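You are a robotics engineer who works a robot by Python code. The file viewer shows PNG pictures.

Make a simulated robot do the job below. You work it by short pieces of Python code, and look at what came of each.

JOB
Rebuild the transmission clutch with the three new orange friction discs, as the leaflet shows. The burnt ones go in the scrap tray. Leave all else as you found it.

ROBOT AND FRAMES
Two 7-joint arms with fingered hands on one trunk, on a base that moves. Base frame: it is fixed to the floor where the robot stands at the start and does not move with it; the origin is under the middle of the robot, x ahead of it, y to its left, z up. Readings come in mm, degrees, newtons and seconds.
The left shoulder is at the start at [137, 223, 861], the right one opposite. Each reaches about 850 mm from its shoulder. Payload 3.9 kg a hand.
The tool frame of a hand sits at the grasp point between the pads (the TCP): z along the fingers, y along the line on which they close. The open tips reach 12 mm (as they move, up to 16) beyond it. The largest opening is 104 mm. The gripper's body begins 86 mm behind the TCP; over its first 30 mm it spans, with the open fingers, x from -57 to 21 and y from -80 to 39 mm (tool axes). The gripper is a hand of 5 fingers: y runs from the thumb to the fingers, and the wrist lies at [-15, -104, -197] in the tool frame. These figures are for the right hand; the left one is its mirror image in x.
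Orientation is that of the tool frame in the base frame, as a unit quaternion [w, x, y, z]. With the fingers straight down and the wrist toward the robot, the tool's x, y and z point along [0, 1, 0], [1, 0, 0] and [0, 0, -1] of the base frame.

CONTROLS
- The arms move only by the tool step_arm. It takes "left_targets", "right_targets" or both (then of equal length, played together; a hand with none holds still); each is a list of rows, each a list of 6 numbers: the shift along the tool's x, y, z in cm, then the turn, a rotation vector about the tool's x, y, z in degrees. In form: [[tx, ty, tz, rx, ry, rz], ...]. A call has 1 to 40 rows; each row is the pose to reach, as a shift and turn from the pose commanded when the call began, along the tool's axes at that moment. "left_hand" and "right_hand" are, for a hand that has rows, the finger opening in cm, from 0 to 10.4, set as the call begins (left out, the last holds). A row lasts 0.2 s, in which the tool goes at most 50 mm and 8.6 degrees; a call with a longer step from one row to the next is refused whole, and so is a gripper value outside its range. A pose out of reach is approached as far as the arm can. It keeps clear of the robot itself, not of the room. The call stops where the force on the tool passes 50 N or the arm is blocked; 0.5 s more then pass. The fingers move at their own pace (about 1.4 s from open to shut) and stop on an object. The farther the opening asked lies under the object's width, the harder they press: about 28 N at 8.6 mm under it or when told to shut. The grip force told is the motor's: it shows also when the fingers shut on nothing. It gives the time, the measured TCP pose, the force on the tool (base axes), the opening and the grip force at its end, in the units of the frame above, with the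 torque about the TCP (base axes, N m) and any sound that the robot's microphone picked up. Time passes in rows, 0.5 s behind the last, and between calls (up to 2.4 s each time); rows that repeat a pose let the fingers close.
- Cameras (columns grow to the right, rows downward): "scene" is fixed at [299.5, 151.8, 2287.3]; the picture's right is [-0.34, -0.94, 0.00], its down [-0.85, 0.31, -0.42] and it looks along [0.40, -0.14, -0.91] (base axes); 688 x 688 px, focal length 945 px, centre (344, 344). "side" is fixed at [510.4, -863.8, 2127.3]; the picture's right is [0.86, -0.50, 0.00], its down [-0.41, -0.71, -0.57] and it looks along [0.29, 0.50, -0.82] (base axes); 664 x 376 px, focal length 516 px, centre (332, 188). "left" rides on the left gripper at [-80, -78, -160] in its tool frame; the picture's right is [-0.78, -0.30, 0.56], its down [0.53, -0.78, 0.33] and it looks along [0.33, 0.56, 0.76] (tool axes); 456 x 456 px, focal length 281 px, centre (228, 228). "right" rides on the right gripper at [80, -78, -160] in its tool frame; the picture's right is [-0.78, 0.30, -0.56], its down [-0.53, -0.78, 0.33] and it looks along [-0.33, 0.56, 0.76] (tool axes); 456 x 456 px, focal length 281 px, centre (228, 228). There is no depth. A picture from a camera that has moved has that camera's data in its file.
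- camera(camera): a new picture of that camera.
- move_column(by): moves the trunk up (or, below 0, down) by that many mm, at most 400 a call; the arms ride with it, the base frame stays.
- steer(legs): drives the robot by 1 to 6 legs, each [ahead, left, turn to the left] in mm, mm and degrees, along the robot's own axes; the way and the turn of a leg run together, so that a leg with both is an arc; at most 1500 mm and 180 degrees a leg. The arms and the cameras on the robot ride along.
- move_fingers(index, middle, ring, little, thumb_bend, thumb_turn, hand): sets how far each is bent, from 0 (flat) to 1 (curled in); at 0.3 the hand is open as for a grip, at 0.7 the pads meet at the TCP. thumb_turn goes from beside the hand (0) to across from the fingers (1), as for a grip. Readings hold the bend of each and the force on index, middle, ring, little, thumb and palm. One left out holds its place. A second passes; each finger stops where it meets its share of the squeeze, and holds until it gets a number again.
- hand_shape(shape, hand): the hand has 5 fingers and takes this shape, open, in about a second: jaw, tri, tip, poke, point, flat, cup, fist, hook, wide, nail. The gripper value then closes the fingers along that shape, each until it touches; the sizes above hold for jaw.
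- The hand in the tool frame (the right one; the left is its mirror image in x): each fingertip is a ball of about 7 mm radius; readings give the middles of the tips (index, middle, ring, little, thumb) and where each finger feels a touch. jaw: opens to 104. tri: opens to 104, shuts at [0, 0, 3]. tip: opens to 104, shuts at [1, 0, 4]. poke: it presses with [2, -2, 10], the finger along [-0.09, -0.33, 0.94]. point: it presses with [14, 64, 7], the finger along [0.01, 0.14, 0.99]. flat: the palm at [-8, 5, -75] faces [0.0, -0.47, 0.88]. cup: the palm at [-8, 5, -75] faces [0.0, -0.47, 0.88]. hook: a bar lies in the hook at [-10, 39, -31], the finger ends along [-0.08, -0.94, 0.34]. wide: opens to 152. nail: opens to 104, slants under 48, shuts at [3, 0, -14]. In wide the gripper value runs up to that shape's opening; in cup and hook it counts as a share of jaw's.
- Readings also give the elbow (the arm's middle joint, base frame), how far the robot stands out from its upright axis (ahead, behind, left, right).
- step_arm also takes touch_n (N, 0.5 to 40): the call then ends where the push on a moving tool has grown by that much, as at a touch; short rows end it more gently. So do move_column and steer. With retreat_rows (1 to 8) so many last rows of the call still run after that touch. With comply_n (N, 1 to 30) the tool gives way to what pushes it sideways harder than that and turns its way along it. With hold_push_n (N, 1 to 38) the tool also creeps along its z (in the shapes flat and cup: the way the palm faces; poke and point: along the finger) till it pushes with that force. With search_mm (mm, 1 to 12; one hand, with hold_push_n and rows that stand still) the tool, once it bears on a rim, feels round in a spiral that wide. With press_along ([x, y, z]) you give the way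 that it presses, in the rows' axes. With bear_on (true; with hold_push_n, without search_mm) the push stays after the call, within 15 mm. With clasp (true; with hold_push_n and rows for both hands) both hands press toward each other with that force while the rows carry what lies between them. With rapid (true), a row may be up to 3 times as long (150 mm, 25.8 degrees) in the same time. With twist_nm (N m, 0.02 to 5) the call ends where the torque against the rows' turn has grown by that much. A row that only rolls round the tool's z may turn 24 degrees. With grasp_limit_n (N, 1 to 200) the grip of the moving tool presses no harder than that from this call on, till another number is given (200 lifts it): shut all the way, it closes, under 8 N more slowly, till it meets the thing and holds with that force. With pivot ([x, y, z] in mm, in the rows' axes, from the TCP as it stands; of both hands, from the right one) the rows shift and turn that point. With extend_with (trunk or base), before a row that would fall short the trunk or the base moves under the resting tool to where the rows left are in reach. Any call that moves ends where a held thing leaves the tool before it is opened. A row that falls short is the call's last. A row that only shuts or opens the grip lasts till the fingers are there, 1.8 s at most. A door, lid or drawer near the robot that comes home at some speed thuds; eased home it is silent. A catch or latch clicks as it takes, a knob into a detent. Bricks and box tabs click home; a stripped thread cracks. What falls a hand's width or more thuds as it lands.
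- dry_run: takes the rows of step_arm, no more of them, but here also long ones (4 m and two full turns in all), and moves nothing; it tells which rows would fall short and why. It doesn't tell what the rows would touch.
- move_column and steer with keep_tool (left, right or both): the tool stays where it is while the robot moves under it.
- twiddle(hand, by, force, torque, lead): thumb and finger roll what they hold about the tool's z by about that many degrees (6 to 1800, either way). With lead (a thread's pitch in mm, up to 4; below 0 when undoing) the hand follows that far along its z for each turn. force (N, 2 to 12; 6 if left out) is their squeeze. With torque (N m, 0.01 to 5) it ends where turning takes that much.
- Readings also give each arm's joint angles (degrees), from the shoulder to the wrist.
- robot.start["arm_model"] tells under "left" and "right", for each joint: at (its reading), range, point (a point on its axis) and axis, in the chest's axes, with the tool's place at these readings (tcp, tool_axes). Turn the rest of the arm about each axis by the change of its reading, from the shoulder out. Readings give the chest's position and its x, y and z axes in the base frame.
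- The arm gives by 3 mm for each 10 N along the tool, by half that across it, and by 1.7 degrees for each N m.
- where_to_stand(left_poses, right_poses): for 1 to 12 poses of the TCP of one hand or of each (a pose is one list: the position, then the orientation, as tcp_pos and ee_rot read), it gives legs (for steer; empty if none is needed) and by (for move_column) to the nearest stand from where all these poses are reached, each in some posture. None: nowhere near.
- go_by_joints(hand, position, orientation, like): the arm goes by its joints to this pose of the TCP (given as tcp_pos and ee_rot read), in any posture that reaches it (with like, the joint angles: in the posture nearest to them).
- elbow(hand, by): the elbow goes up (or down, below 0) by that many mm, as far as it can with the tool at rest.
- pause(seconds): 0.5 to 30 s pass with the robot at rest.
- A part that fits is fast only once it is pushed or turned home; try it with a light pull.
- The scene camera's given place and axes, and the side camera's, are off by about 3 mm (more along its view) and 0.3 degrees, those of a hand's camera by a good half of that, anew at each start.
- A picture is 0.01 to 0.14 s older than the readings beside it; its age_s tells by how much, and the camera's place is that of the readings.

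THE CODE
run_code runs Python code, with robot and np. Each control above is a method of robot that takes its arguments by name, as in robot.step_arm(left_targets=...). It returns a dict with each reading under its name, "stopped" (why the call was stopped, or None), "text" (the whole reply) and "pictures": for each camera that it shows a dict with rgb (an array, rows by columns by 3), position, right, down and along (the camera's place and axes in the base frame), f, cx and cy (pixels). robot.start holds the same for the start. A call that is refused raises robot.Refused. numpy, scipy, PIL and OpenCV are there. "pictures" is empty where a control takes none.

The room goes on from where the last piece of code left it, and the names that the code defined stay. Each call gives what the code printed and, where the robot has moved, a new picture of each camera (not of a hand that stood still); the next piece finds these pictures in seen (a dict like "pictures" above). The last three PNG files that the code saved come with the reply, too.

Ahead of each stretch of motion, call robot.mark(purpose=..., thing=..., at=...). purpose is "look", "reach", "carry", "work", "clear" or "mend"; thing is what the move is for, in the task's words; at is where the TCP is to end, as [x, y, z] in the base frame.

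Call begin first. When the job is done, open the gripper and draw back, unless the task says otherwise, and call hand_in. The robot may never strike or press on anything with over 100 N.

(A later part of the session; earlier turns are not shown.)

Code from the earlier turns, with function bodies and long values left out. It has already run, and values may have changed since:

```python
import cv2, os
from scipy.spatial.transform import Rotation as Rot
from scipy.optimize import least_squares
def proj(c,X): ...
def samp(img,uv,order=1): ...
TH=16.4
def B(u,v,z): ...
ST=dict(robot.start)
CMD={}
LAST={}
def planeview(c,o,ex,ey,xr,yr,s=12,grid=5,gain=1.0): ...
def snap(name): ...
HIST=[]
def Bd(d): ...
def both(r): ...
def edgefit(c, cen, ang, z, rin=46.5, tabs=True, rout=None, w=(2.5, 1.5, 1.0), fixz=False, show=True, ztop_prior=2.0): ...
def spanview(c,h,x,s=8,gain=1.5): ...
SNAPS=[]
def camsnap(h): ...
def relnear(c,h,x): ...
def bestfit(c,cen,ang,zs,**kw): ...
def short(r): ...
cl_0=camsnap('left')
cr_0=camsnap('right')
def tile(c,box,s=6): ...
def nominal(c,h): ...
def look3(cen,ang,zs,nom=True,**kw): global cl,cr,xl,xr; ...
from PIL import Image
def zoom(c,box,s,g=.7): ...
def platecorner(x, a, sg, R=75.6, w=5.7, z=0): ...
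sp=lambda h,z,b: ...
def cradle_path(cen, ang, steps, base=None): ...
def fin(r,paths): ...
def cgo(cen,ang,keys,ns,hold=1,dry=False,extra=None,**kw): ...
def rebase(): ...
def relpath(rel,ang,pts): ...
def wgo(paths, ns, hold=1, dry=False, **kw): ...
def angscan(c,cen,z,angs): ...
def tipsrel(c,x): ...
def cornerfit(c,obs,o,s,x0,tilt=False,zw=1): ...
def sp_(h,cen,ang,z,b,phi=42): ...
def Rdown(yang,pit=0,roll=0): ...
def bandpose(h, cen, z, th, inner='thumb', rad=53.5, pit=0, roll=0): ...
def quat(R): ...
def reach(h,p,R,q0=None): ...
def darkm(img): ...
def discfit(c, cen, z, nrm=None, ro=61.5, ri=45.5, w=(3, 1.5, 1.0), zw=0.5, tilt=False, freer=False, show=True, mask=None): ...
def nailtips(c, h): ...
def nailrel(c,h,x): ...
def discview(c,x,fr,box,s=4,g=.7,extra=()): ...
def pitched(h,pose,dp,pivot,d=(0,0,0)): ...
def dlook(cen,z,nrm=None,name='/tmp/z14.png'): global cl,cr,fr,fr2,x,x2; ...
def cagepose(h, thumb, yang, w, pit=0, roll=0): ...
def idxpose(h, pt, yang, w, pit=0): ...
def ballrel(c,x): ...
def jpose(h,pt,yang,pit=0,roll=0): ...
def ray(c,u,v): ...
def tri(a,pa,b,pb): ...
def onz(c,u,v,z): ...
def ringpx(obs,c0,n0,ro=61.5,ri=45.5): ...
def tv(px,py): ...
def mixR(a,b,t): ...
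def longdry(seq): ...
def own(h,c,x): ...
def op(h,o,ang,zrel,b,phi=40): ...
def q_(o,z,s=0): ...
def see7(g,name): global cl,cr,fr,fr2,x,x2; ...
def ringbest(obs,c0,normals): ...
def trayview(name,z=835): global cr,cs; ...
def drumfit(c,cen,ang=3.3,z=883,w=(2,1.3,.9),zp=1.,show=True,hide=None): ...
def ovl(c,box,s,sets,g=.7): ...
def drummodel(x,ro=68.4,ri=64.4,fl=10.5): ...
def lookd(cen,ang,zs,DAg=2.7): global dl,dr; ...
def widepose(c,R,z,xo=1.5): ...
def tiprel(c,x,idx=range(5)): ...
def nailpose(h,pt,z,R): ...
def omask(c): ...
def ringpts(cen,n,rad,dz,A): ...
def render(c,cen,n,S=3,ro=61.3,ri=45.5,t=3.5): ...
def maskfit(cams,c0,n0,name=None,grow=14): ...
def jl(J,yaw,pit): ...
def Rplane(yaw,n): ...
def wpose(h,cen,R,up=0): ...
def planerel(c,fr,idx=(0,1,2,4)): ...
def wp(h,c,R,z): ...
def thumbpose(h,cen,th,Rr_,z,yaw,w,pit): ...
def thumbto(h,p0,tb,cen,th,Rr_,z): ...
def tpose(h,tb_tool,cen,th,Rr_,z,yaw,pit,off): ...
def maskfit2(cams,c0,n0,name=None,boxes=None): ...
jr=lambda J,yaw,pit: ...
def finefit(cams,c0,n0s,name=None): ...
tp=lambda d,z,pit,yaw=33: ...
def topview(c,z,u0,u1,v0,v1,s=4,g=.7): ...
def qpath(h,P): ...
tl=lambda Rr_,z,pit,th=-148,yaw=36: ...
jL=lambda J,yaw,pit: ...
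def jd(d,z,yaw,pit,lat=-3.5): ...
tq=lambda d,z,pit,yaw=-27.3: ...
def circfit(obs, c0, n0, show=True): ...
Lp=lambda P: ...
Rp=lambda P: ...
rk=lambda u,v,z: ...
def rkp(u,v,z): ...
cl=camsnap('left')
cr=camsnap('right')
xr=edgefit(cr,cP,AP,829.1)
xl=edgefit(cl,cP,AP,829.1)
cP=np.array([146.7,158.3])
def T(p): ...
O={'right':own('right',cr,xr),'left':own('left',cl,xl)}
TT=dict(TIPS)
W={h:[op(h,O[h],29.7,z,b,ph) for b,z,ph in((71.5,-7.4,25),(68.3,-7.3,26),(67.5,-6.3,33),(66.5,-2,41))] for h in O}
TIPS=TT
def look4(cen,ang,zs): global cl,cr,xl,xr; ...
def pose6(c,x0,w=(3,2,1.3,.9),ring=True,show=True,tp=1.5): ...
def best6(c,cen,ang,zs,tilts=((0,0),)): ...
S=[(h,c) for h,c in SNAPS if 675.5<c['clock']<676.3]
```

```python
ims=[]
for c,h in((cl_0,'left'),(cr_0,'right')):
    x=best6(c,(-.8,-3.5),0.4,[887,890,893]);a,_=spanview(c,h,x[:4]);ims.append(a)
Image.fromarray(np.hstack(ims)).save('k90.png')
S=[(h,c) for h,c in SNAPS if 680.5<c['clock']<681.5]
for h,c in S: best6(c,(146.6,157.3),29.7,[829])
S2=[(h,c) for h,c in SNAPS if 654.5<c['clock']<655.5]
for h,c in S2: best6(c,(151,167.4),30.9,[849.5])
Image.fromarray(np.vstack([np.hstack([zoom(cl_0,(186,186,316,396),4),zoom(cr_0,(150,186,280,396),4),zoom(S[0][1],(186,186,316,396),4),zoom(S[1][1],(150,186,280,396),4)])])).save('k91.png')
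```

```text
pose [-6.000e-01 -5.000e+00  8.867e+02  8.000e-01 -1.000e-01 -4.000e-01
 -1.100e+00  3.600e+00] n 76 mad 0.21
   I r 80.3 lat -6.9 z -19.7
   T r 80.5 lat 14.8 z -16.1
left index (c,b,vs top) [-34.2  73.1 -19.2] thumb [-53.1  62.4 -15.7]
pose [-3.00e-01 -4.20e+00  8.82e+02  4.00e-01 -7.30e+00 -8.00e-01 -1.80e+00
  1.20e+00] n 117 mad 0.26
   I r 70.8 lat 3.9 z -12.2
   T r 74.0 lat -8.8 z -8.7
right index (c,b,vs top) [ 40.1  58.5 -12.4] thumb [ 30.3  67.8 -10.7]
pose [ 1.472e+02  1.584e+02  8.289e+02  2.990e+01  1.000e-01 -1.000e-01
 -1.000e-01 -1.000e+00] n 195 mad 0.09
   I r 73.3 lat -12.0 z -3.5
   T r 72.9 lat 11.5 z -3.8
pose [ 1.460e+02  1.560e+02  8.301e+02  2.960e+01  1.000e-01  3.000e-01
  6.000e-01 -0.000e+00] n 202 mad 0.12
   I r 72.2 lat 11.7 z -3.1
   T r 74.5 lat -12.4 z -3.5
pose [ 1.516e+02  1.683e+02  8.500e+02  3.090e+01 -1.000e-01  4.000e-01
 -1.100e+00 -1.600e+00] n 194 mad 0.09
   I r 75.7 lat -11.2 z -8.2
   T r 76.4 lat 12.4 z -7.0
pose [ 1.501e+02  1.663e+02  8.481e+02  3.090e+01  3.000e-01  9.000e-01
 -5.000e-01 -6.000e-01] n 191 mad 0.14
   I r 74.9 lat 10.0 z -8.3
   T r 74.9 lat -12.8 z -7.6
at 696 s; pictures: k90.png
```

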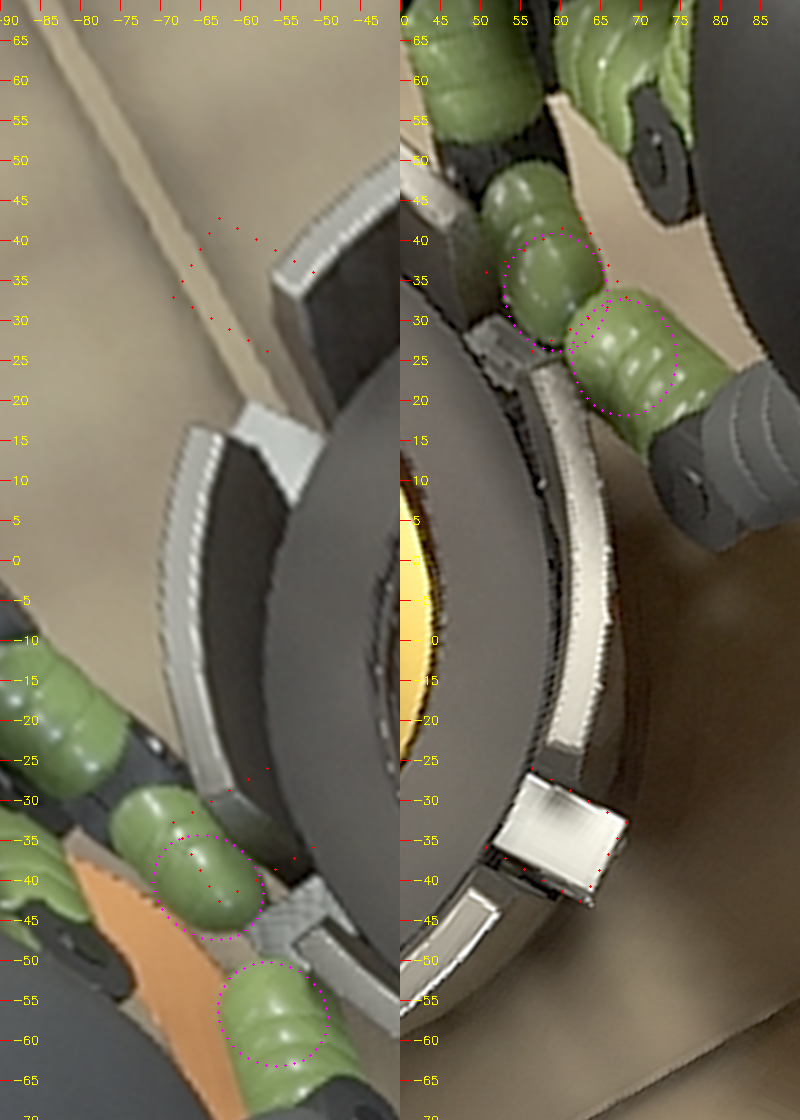

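```python
keys=[(8,1,1.5,.2,0,-2),(20.5,2,1.5,.5,0,-4),(20.5,2,-2,.5,2,-5),(20.5,2,-2,.5,9,-6)]
robot.mark(purpose='mend',thing='pressure plate with the snap ring',at=list(CMD['right'][0]+Bd((20.5,-7,-2))))
r=cgo((142,154.6),29.3,keys,[3,3,2,3],hold=0)
cl=camsnap('left');cr=camsnap('right')
xl=best6(cl,(162,157.5),29.8,[829]);xr=best6(cr,(162,155.5),29.8,[829])
Image.fromarray(np.hstack([zoom(cl,(176,130,456,410),3),zoom(cr,(0,130,280,410),3)])).save('k92.png')
```

```text
t697.4 stopped in row 6 (right hand): the held thing left the tool; the commanded pose is now the measured one
  r z826.8 F[-0.8 -2.4 -2.7] | I 0.0 [5.9, 25.9, 4.2] None | T 2.9 [-5.1, -55.3, 1.3] [0.7, -52.3, 4.1]
  l z824.8 F[ 0.   2.2 -0.9] | I 2.8 [-8.9, 23.1, 5.1] [-12.8, 21.5, 2.7] | T 0.4 [0.7, -55.0, 2.6] [-5.1, -52.2, 6.1]
right [-7.7  5.2 -0.6] 66.9 1.6 [0.0, 0.0, 0.0, 0.1, 2.9, 0.1] [70.6, 0.0, -86.7, 55.7, 40.9, -35.7, 90.5]
left [-7.3 -6.4 -1.2] 63.1 1.5 [2.8, 0.1, 0.1, 0.1, 0.4, 0.0] [58.7, 51.0, -64.4, 63.9, 104.2, -37.8, 9.3]
pose [ 1.60e+02  1.55e+02  8.24e+02  3.25e+01 -4.50e+00 -1.60e+00  5.00e-01
 -1.90e+00] n 133 mad 0.29
   I r 79.8 lat 2.6 z -2.6
   T r 86.6 lat -3.1 z 2.7
pose [ 1.585e+02  1.564e+02  8.274e+02  2.930e+01 -8.100e+00  2.600e+00
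 -3.000e-01  3.000e-01] n 140 mad 0.19
   I r 78.8 lat 1.9 z -9.4
   T r 83.8 lat 1.9 z -1.1
at 697 s; pictures: scene, right, left, side, k92.png
```

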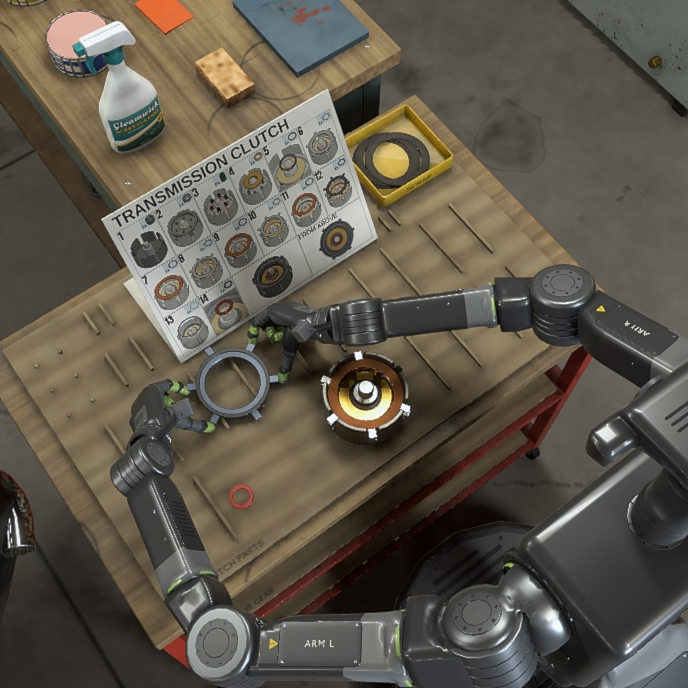

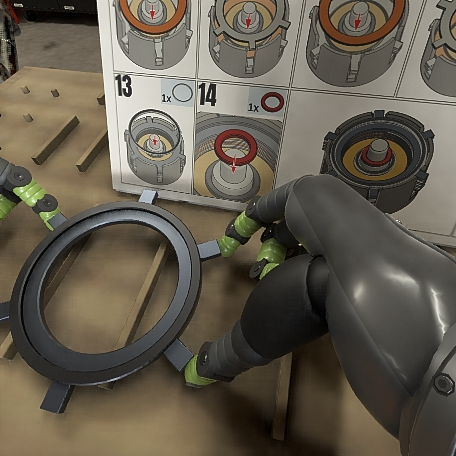

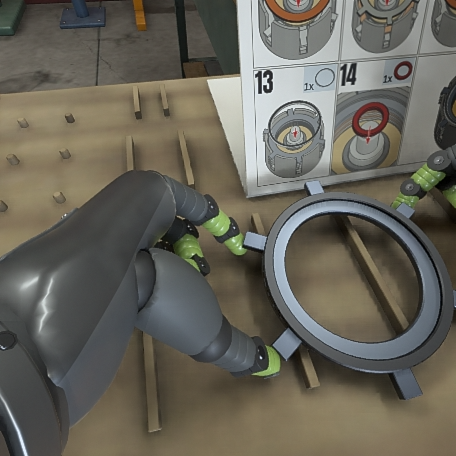

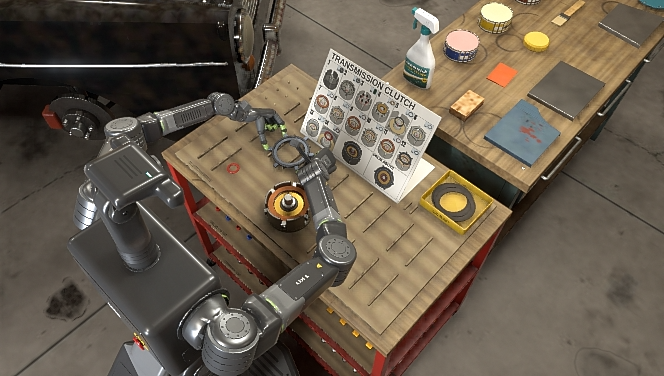

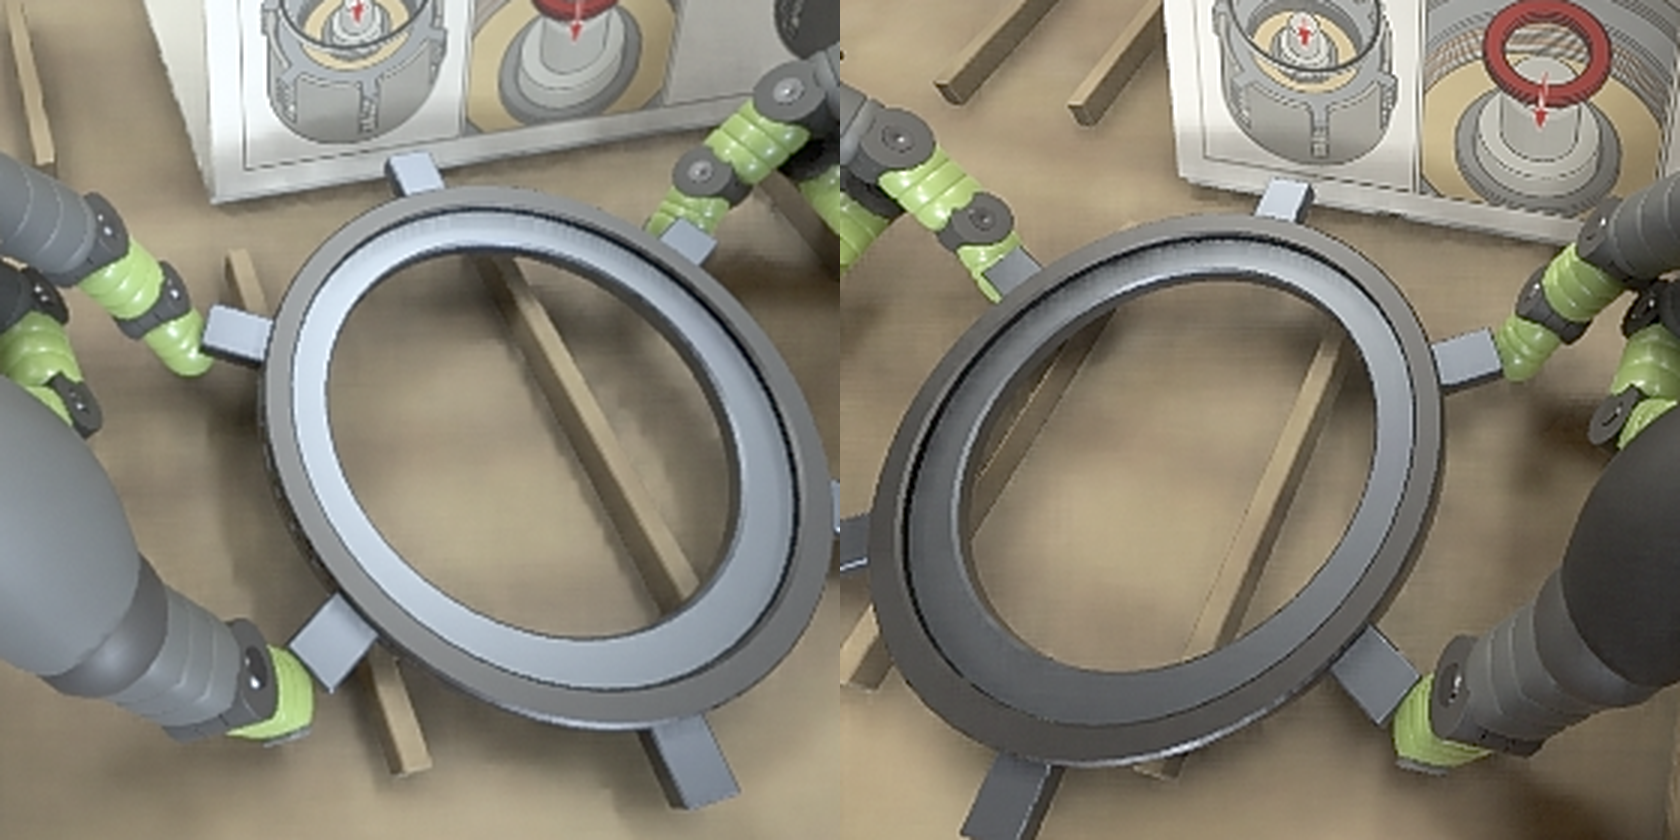

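```python
import linecache
cl=camsnap('left');cr=camsnap('right');cs=snap('scene');cd=snap('side')
Image.fromarray(np.hstack([zoom(cl,(0,0,456,456),2),zoom(cr,(0,0,456,456),2)])).save('/tmp/k93.png')
im,_=topview(cs,829,-100,280,-100,340,s=2.5)
Image.fromarray(im).save('/tmp/k94.png')
Image.fromarray(zoom(cd,(150,50,500,330),3)).save('/tmp/k95.png')
xl=best6(cl,(156,156),29.5,[829,832],((0,0),(-4,0)));xr=best6(cr,(156,156),29.5,[829,832],((0,0),(-4,0)))
both(LAST['r'])
```

```text
pose [ 1.558e+02  1.578e+02  8.346e+02  3.060e+01 -4.700e+00  1.000e-01
 -7.000e-01 -1.000e+00] n 186 mad 0.08
   I r 78.9 lat 0.8 z -11.5
   T r 82.5 lat -1.8 z -5.9
pose [ 1.562e+02  1.551e+02  8.336e+02  3.070e+01 -4.600e+00  2.000e-01
  1.000e-01  6.000e-01] n 197 mad 0.15
   I r 79.0 lat 2.8 z -10.4
   T r 81.8 lat 1.1 z -7.0
t 697.4 stopped in row 6 (right hand): the held thing left the tool; the commanded pose is now the measured one
  right [173.4  82.7 826.8] F_B [-0.8  -2.37 -2.7 ] M [0.01, -0.08, 0.15] ff [0.0, 0.0, 0.0, 0.1, 2.9, 0.1]
      tip [5.9, 25.9, 4.2] touch None
      tip [-5.1, -55.3, 1.3] touch [0.7, -52.3, 4.1]
  left [169.3 235.4 824.8] F_B [ 0.02  2.18 -0.9 ] M [0.01, 0.02, 0.04] ff [2.8, 0.1, 0.1, 0.1, 0.4, 0.0]
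      tip [-8.9, 23.1, 5.1] touch [-12.8, 21.5, 2.7]
      tip [0.7, -55.0, 2.6] touch [-5.1, -52.2, 6.1]
at 697 s; pictures: k93.png, k94.png, k95.png
```

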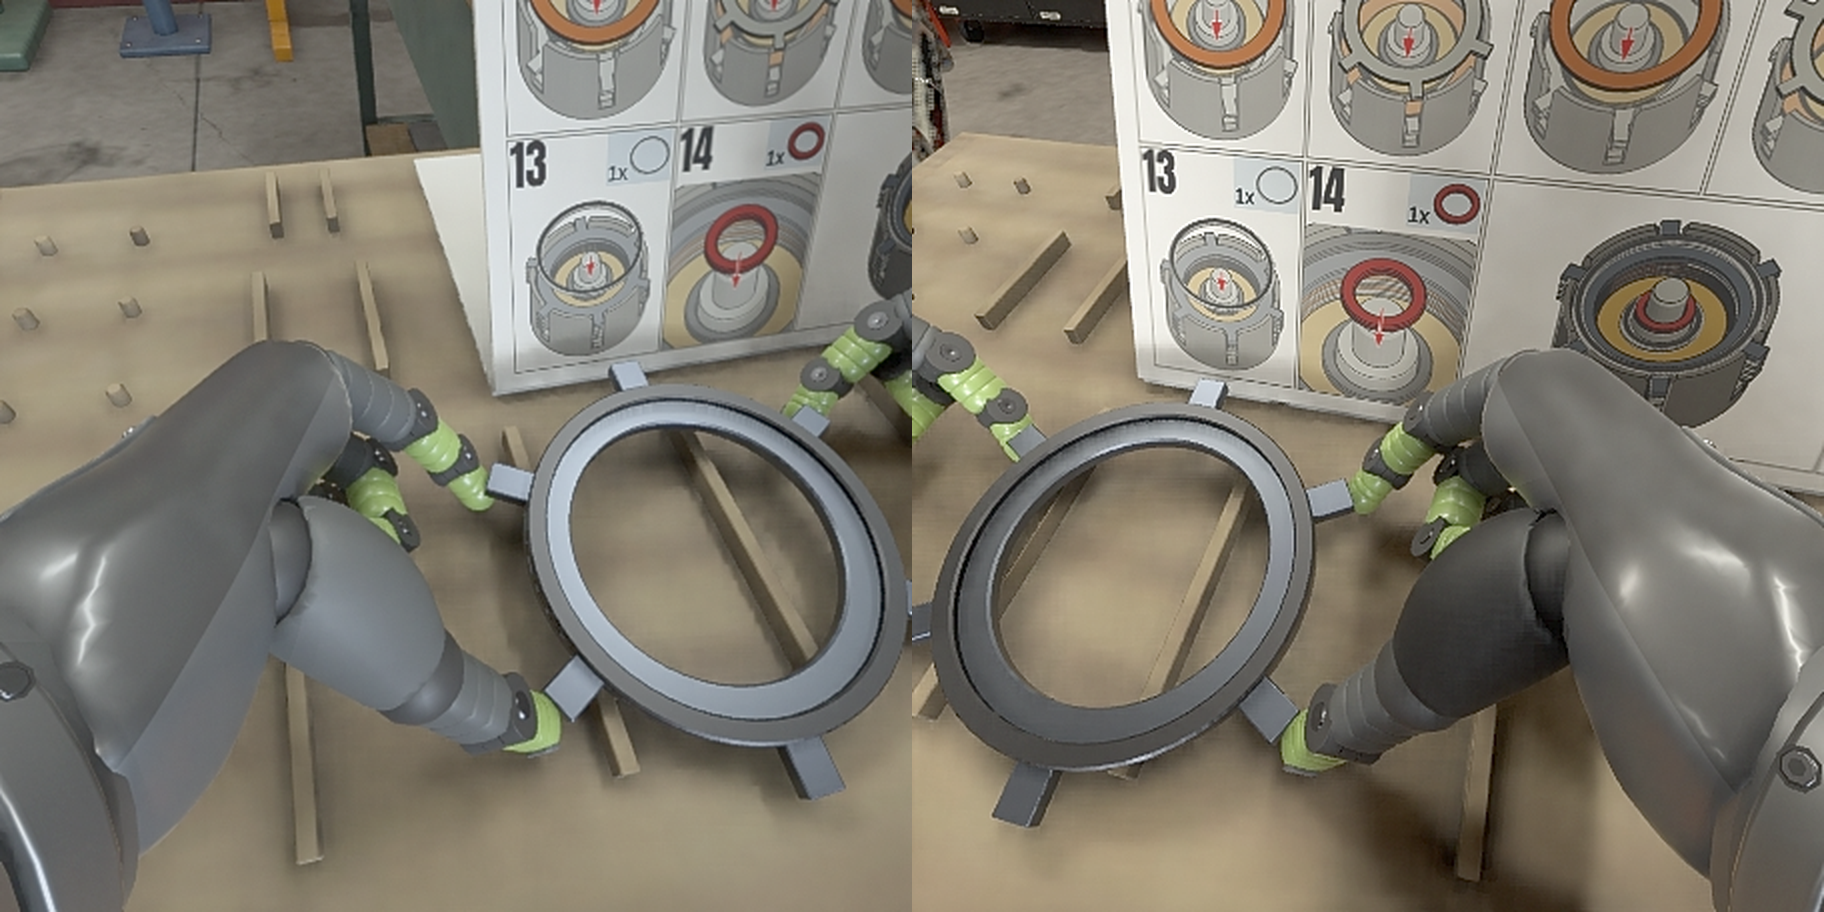

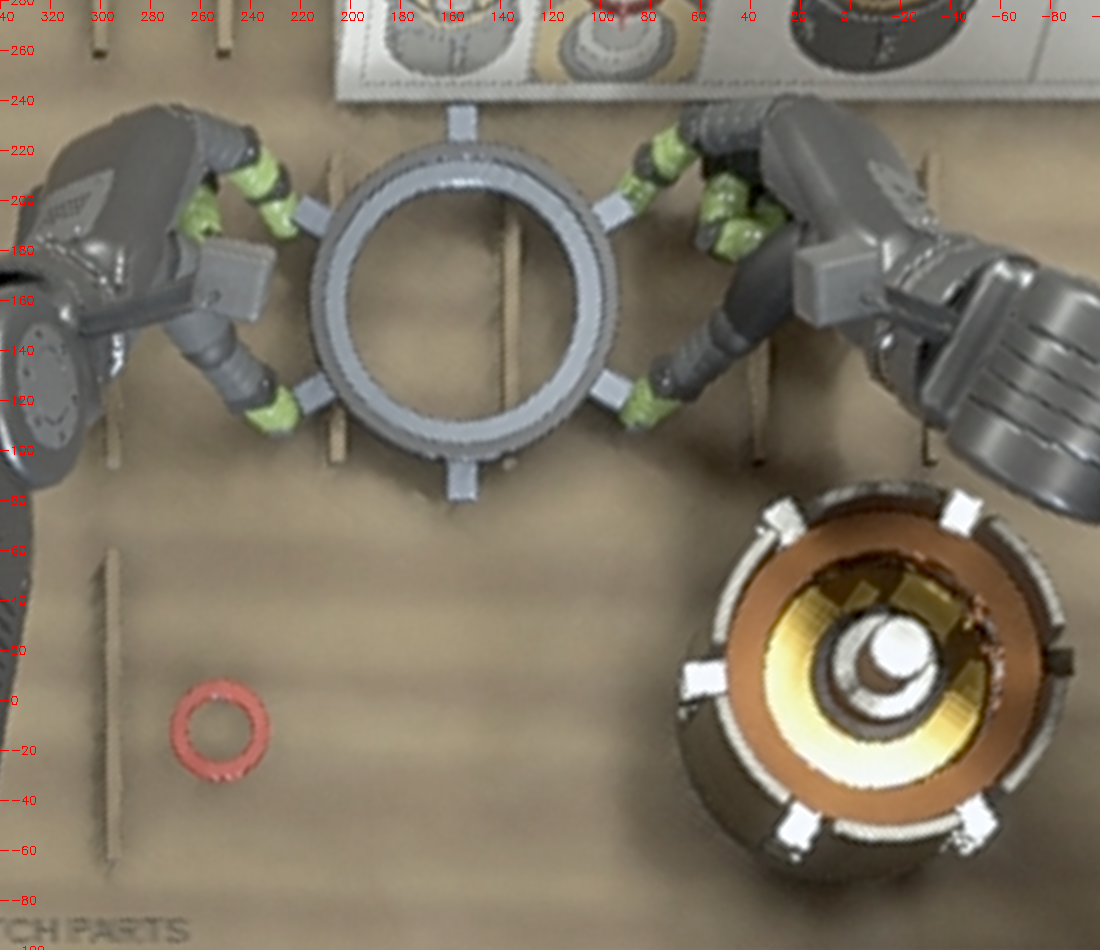

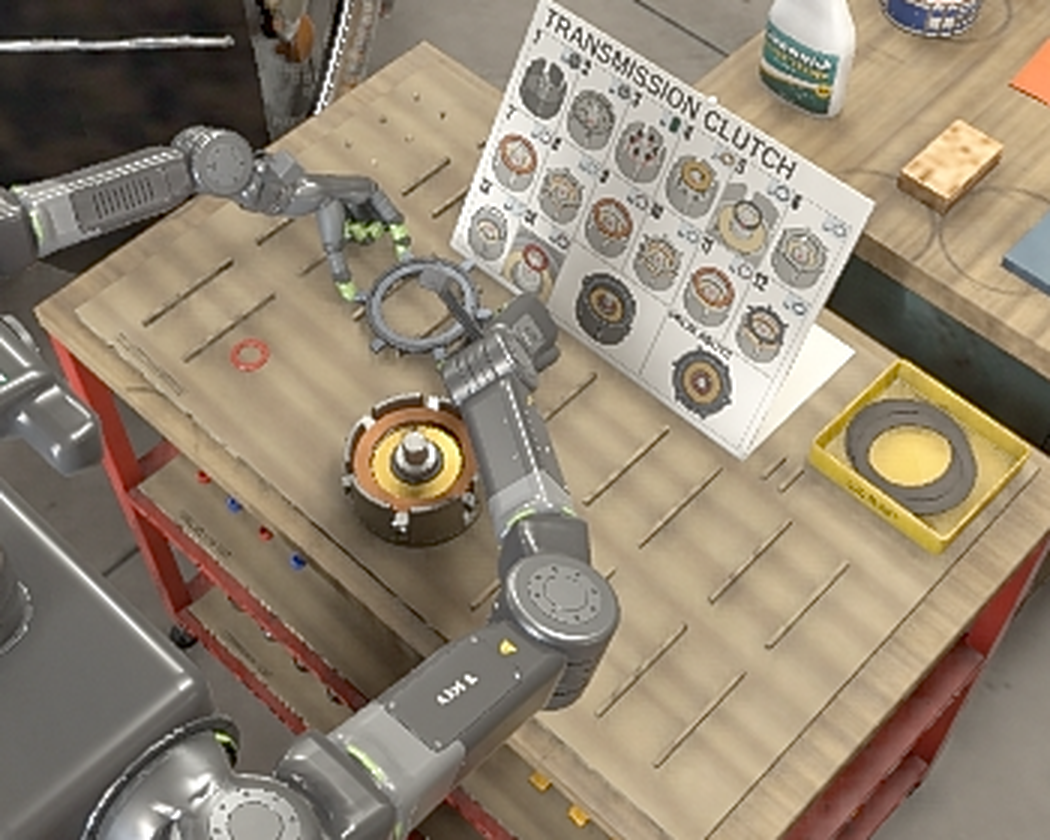

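```python
print(SNAPS[-1][1].keys())
L=[(i,round(c['clock'],1),c['ft'][0].tolist(),c['ft'][4].tolist()) for i,(h,c) in enumerate(SNAPS) if h=='right']
seen_=set()
for l in L:
    k=(round(l[2][1]/4),round(l[3][1]/4))
    if k not in seen_: seen_.add(k);print(l)
seen_=set();prev=None
for r_ in HIST:
    if 'right_bend' in r_:
        k=(r_.get('right_shape'),round(r_['right_bend'][0]*25),round(r_['right_bend'][4]*25),round(r_['right_bend'][5]*10))
        if k not in seen_ and max(r_['right_finger forces'])<.4: seen_.add(k);print(r_['clock'],r_.get('right_shape'),r_['right_bend'],r_['right_fingertips'][0],r_['right_fingertips'][4])
```

```text
dict_keys(['position', 'right', 'down', 'along', 'f', 'cx', 'cy', 'age_s', 'rgb', 'tcp', 'R', 'tips', 'clock', 'ft'])
(1, 226.7, [3.2, 17.8, -13.7], [3.4, -18.5, -15.1])
(5, 230.3, [4.2, 9.9, -14.0], [1.8, -12.5, -15.9])
(11, 234.6, [4.1, 4.1, -15.3], [3.7, -8.0, -16.1])
(27, 245.1, [0.1, 38.4, -2.5], [-0.2, -38.8, -3.9])
(39, 253.5, [-0.7, 37.8, 4.6], [-1.7, -39.7, 2.3])
(53, 265.6, [0.5, 35.5, 4.9], [-0.5, -37.9, 2.9])
(79, 298.8, [2.3, 19.3, -13.6], [2.4, -21.2, -15.4])
(82, 303.2, [3.5, 11.0, -13.6], [3.5, -13.9, -14.5])
(88, 309.3, [1.9, 24.9, -13.1], [2.6, -25.2, -14.6])
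(94, 316.8, [0.5, 26.5, -13.4], [0.1, -27.3, -14.3])
(102, 327.7, [5.8, 1.2, -13.8], [3.4, -6.6, -14.8])
(104, 333.4, [0.3, 33.8, -8.7], [-0.5, -35.5, -11.3])
(114, 359.3, [5.7, 3.6, -14.1], [1.7, -5.9, -14.5])
(118, 374.4, [0.0, 40.4, 2.6], [-0.4, -43.2, 2.6])
(137, 410.7, [2.4, 21.8, -13.7], [2.3, -22.9, -14.9])
(145, 418.7, [3.9, 4.5, -13.0], [3.6, -10.7, -14.8])
(157, 459.3, [0.1, 37.5, 4.7], [-0.6, -42.1, 3.4])
(164, 478.4, [0.5, 43.5, 4.0], [0.7, -43.6, 3.9])
(195, 546.1, [6.1, 73.9, -7.1], [0.0, -74.5, -6.5])
(196, 547.6, [5.7, 71.5, -6.0], [0.5, -72.4, -5.7])
(198, 553.7, [6.1, 58.9, 1.5], [0.2, -55.4, 1.7])
(200, 559.1, [0.5, 28.2, -14.4], [1.4, -31.7, -10.9])
(201, 560.8, [1.6, 30.1, -14.0], [1.1, -29.6, -14.8])
(204, 566.6, [3.1, 9.5, -12.5], [2.2, -25.7, -14.9])
(205, 569.2, [4.3, -0.3, -15.1], [1.9, -11.8, -16.1])
(242, 648.4, [0.6, 54.7, 2.8], [-0.6, -55.8, 2.3])
(248, 653.3, [0.0, 45.7, 4.2], [0.4, -48.9, 3.3])
(252, 656.6, [-1.3, 46.9, 3.5], [1.4, -48.9, 2.6])
(266, 667.8, [0.2, 24.1, 4.2], [0.0, -26.3, 2.7])
(278, 686.8, [5.7, 33.3, 6.7], [-0.1, -55.2, 2.8])
(282, 691.4, [6.6, 24.9, 4.5], [-0.1, -55.2, 2.8])
49.6 jaw [0.3, 0.3, 0.3, 0.3, 0.3, 0.97] [5.8, 58.5, 2.7] [0.3, -58.7, 2.3]
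59.9 tri [0.31, 0.3, 0.94, 0.93, 0.3, 0.97] [8.5, 58.0, 2.9] [0.3, -58.7, 2.3]
63.2 tri [0.4, 0.4, 0.95, 0.96, 0.39, 0.99] [8.8, 45.9, 2.7] [-0.2, -46.6, 2.5]
72.7 tri [0.41, 0.42, 0.95, 0.96, 0.43, 0.99] [9.2, 44.0, 3.9] [0.2, -45.0, 3.4]
87.4 tri [0.36, 0.37, 0.95, 0.96, 0.36, 0.98] [9.7, 50.5, 4.5] [-0.5, -50.3, 2.7]
99.9 nail [0.32, 0.91, 0.95, 0.96, 0.35, 0.98] [1.0, 53.6, 4.1] [0.6, -58.8, 1.5]
102.1 nail [0.76, 0.94, 0.96, 0.97, 0.5, 1.0] [4.3, 7.0, -17.3] [3.0, -9.9, -16.6]
103.8 nail [0.73, 0.93, 0.95, 0.96, 0.5, 1.0] [3.0, 13.3, -14.6] [3.0, -13.6, -15.0]
120.8 tri [0.31, 0.35, 0.95, 0.96, 0.35, 0.98] [8.0, 56.7, 2.9] [1.2, -57.5, 2.1]
122.4 tri [0.57, 0.58, 0.96, 0.97, 0.57, 1.0] [8.8, 23.9, 3.3] [-0.2, -22.9, 2.0]
130.1 tri [0.61, 0.61, 0.95, 0.96, 0.62, 1.0] [7.6, 18.6, 4.4] [0.8, -20.2, 3.5]
139.5 tip [0.3, 0.91, 0.95, 0.96, 0.31, 0.97] [0.9, 57.9, 1.9] [-0.3, -59.3, 2.2]
141.1 tip [0.59, 0.93, 0.95, 0.96, 0.57, 1.0] [0.2, 21.6, 2.7] [-0.5, -23.2, 2.0]
142.5 tip [0.56, 0.93, 0.95, 0.96, 0.58, 1.0] [0.3, 23.8, 4.2] [-0.3, -25.2, 3.3]
149.2 tip [0.71, 1.0, 1.0, 1.0, 0.67, 1.0] [2.3, 6.2, 0.9] [1.2, -4.8, -0.9]
150.3 tip [0.6, 0.93, 0.95, 0.96, 0.61, 1.0] [-0.1, 18.7, 4.2] [0.6, -20.9, 2.7]
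153.0 tip [0.44, 0.93, 0.95, 0.96, 0.45, 1.0] [0.4, 40.7, 4.0] [0.2, -40.7, 3.3]
214.1 tip [0.44, 1.0, 1.0, 1.0, 0.39, 1.0] [-0.6, 39.3, 6.0] [0.6, -40.0, 4.8]
223.7 nail [0.31, 0.93, 0.95, 0.96, 0.3, 0.97] [-0.3, 58.0, 1.7] [0.6, -58.8, 1.7]
234.6 nail [0.77, 1.0, 1.0, 1.0, 1.0, 1.0] [4.1, 4.1, -15.3] [3.7, -8.0, -16.1]
245.1 nail [0.48, 0.93, 0.95, 0.96, 0.39, 1.0] [0.1, 38.4, -2.5] [-0.2, -38.8, -3.9]
248.6 tip [0.45, 0.93, 0.95, 0.96, 0.47, 1.0] [0.4, 38.3, 4.1] [0.1, -39.1, 2.3]
258.1 tip [0.46, 0.93, 0.95, 0.96, 0.45, 1.0] [-0.7, 37.8, 4.6] [-0.3, -38.9, 3.5]
271.7 tip [0.47, 0.93, 0.95, 0.96, 0.47, 1.0] [0.5, 37.0, 4.1] [0.2, -37.9, 3.0]
295.4 tip [0.41, 0.93, 0.95, 0.96, 0.4, 0.99] [-0.7, 43.7, 4.5] [-0.1, -45.8, 3.3]
311.6 nail [0.68, 0.93, 0.95, 0.96, 0.49, 1.0] [2.0, 23.5, -13.1] [2.6, -25.2, -14.6]
316.8 nail [0.66, 0.93, 0.95, 0.96, 0.44, 1.0] [0.5, 26.5, -13.4] [0.1, -27.3, -14.3]
330.3 nail [0.77, 1.0, 1.0, 1.0, 0.52, 1.0] [4.0, 2.4, -14.2] [1.8, -6.0, -15.2]
333.4 nail [0.55, 0.93, 0.95, 0.96, 0.38, 1.0] [0.3, 33.8, -8.7] [-0.5, -35.5, -11.3]
374.4 nail [0.44, 0.93, 0.95, 0.96, 0.44, 1.0] [0.0, 40.4, 2.6] [-0.4, -43.2, 2.6]
379.9 nail [0.51, 0.93, 0.95, 0.96, 0.38, 1.0] [0.2, 36.8, -4.6] [0.5, -37.4, -6.0]
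459.3 tip [0.46, 0.93, 0.96, 0.96, 0.42, 1.0] [0.1, 37.5, 4.7] [-0.6, -42.1, 3.4]
544.4 wide [0.15, 0.18, 0.17, 0.15, 0.0, 1.0] [6.2, 81.6, -13.9] [0.9, -83.1, -13.9]
546.1 wide [0.21, 0.21, 0.19, 0.11, 0.0, 1.0] [6.1, 73.9, -7.1] [0.0, -74.5, -6.5]
547.6 wide [0.22, 0.22, 0.21, 0.13, 0.0, 1.0] [5.7, 71.5, -6.0] [0.5, -72.4, -5.7]
553.7 wide [0.31, 0.29, 0.27, 0.26, 0.38, 0.97] [6.1, 58.9, 1.5] [0.2, -55.4, 1.7]
556.6 wide [0.29, 0.28, 0.27, 0.26, 0.38, 0.97] [6.6, 62.5, 0.3] [0.5, -64.0, -1.0]
559.1 nail [0.63, 0.93, 0.96, 0.96, 0.38, 1.0] [0.5, 28.2, -14.4] [1.4, -31.7, -10.9]
565.0 nail [0.61, 0.93, 0.95, 0.96, 0.41, 1.0] [1.6, 30.1, -14.0] [1.9, -29.9, -15.1]
569.2 nail [0.78, 1.0, 1.0, 1.0, 1.0, 1.0] [4.3, -0.3, -15.1] [1.9, -11.8, -16.1]
679.2 tip [0.33, 0.93, 0.95, 0.96, 0.35, 0.98] [-0.1, 55.4, 3.5] [0.1, -56.2, 2.6]
685.4 fingers [0.42, 0.93, 0.95, 0.96, 0.35, 0.98] [6.4, 40.8, 6.4] [-0.1, -55.2, 2.8]
686.8 fingers [0.49, 0.93, 0.95, 0.96, 0.35, 0.98] [5.7, 33.3, 6.7] [-0.1, -55.2, 2.8]
689.6 fingers [0.55, 0.93, 0.95, 0.96, 0.35, 0.98] [6.3, 25.6, 3.7] [-0.1, -55.2, 2.8]
at 697 s; pictures: none, as the robot has not moved
```

```python
RS=[(i,c) for i,(h,c) in enumerate(SNAPS) if h=='right']
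D=dict(RS);ims=[]
for i in (282,164,53,27,266,104):
    c=D[i];R=c['R']
    im=planeview(c,c['tcp']+R.apply([2,0,0]),R.apply([0,1,0]),-R.apply([0,0,1]),(-85,75),(-20,70),s=5,grid=10,gain=1.5)
    for j in(0,4):
        t=c['ft'][j];cv2.circle(im,(int((t[1]+85)*5),int((70+t[2])*5)),35,(255,0,0),1)
    cv2.putText(im,str(i),(380,60),0,.7,(255,255,255),2);ims.append(im)
Image.fromarray(np.vstack([np.hstack(ims[0:2]),np.hstack(ims[2:4]),np.hstack(ims[4:6])])).save('/tmp/k96.png')
```

```text
at 697 s; pictures: k96.png
```

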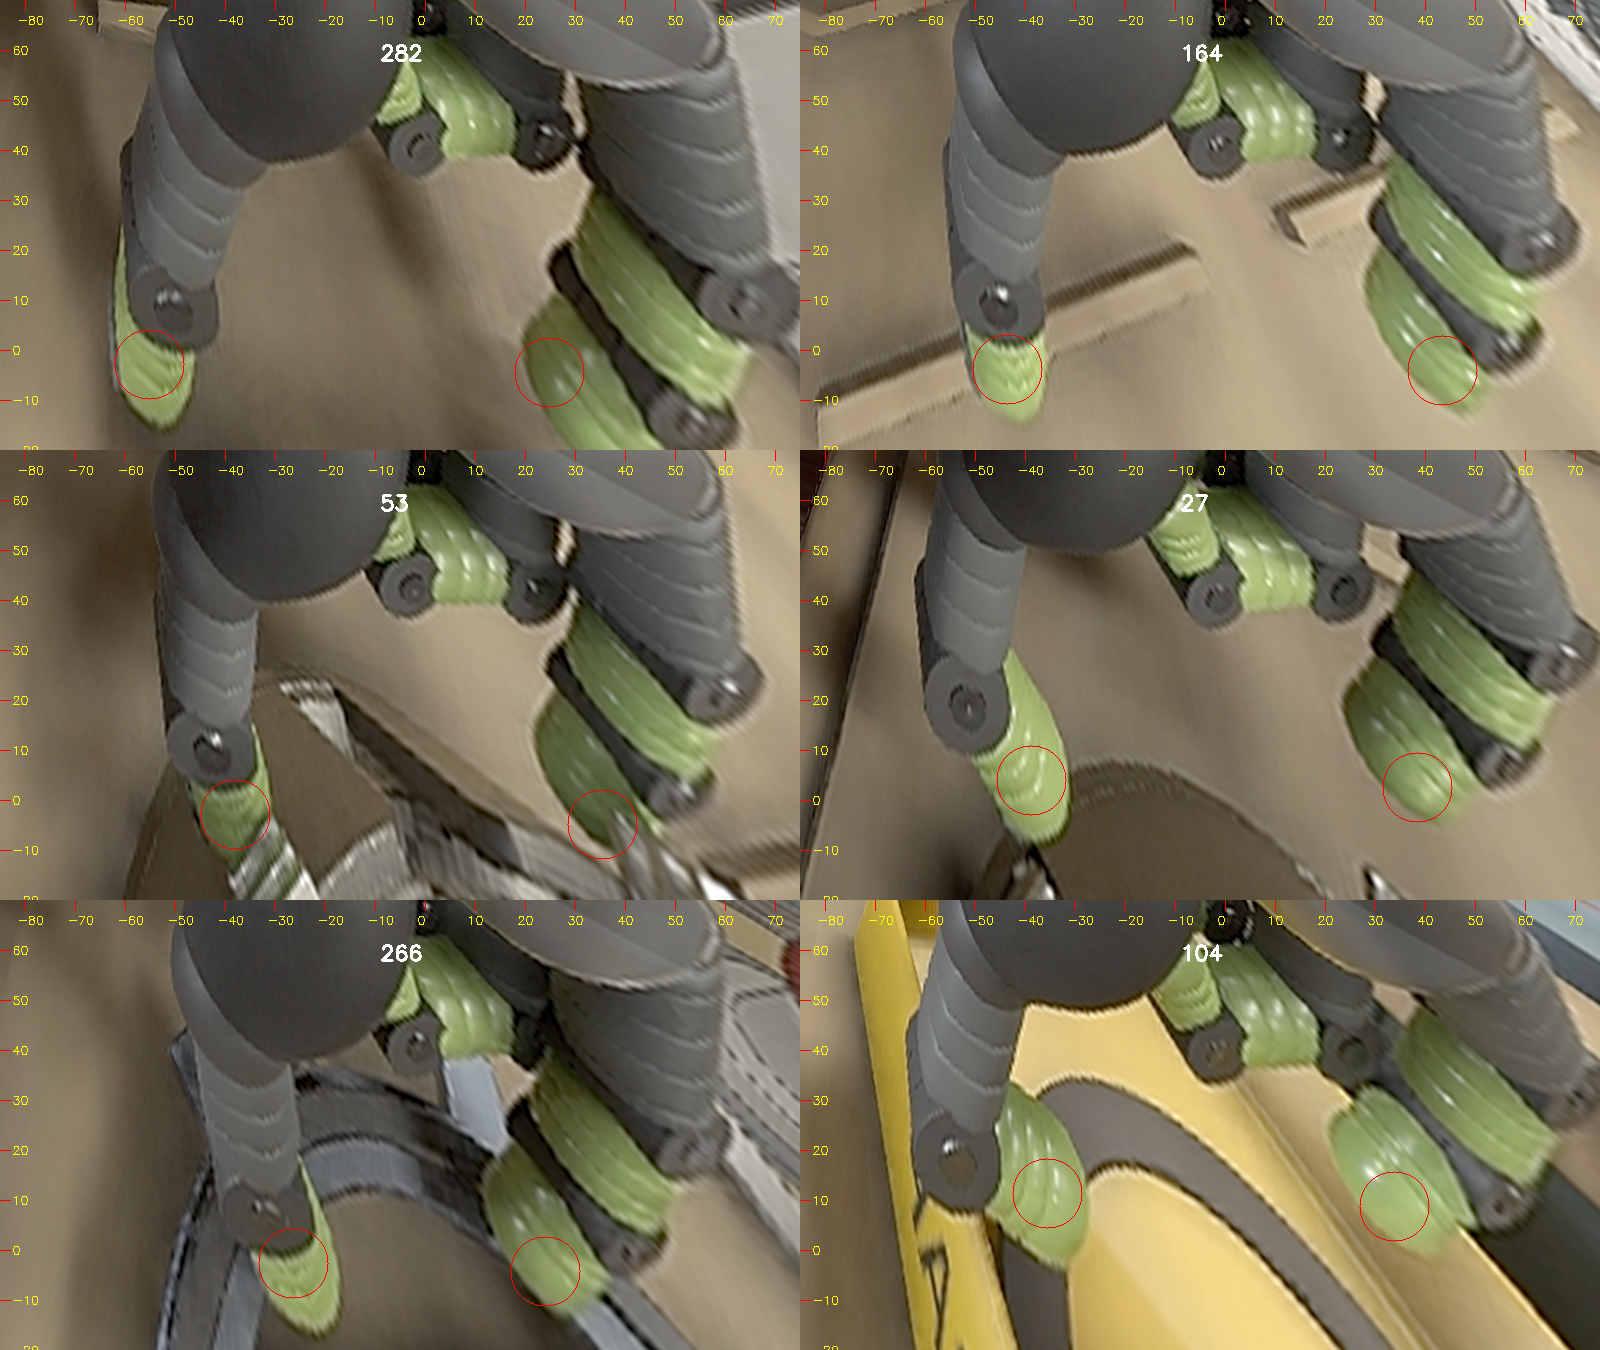

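```python
keys=[(1.5,0,-2,0,2,-3),(2,0,-2.2,0,7,-6),(1,0,1,0,14,-9)]
robot.mark(purpose='mend',thing='pressure plate with the snap ring',at=list(CMD['right'][0]+Bd((1,-14,1))))
r=cgo((156,156.4),30.6,keys,[2,2,2],hold=0)
cl=camsnap('left');cr=camsnap('right')
np.set_printoptions(suppress=True)
xl=best6(cl,(157,157.8),30.6,[829]);xr=best6(cr,(157,155.1),30.6,[829])
Image.fromarray(np.hstack([zoom(cl,(176,130,456,410),3),zoom(cr,(0,130,280,410),3)])).save('/tmp/k97.png')
```

```text
t698.6 stopped in row 4 (left hand): the held thing left the tool; the commanded pose is now the measured one
  r z824.7 F[-0.2 -2.   0.3] | I 0.3 [6.2, 24.9, 3.4] [11.6, 21.7, 6.3] | T 2.1 [-2.7, -55.4, 2.0] [2.4, -52.5, 6.2]
  l z823.2 F[ 0.3  2.7 -1.5] | I 2.4 [-9.6, 19.2, 6.0] [-13.4, 17.9, 3.2] | T 0.0 [0.3, -54.7, 2.8] None
right [ 1.  11.4 -3.3] 66.1 1.2 [0.3, 0.1, 0.0, 0.1, 2.1, 0.0] [71.6, -1.1, -87.3, 54.2, 42.4, -37.8, 88.1]
left [  2.3 -13.   -3.4] 59.8 1.2 [2.4, 0.0, 0.1, 0.0, 0.0, 0.0] [60.2, 51.0, -66.5, 64.9, 99.7, -37.0, 12.8]
pose [156.3 155.9 821.7  32.1  -8.6  -0.7   0.8  -1.9] n 131 mad 0.23
   I r 78.2 lat -1.2 z -5.0
   T r 80.3 lat -7.7 z 5.5
pose [158.2 153.4 828.3  31.2   0.5  -0.2   0.   -0.2] n 164 mad 0.24
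   I r 81.1 lat 1.7 z -2.3
   T r 80.9 lat 2.0 z -5.9
at 699 s; pictures: scene, right, left, side, k97.png
```

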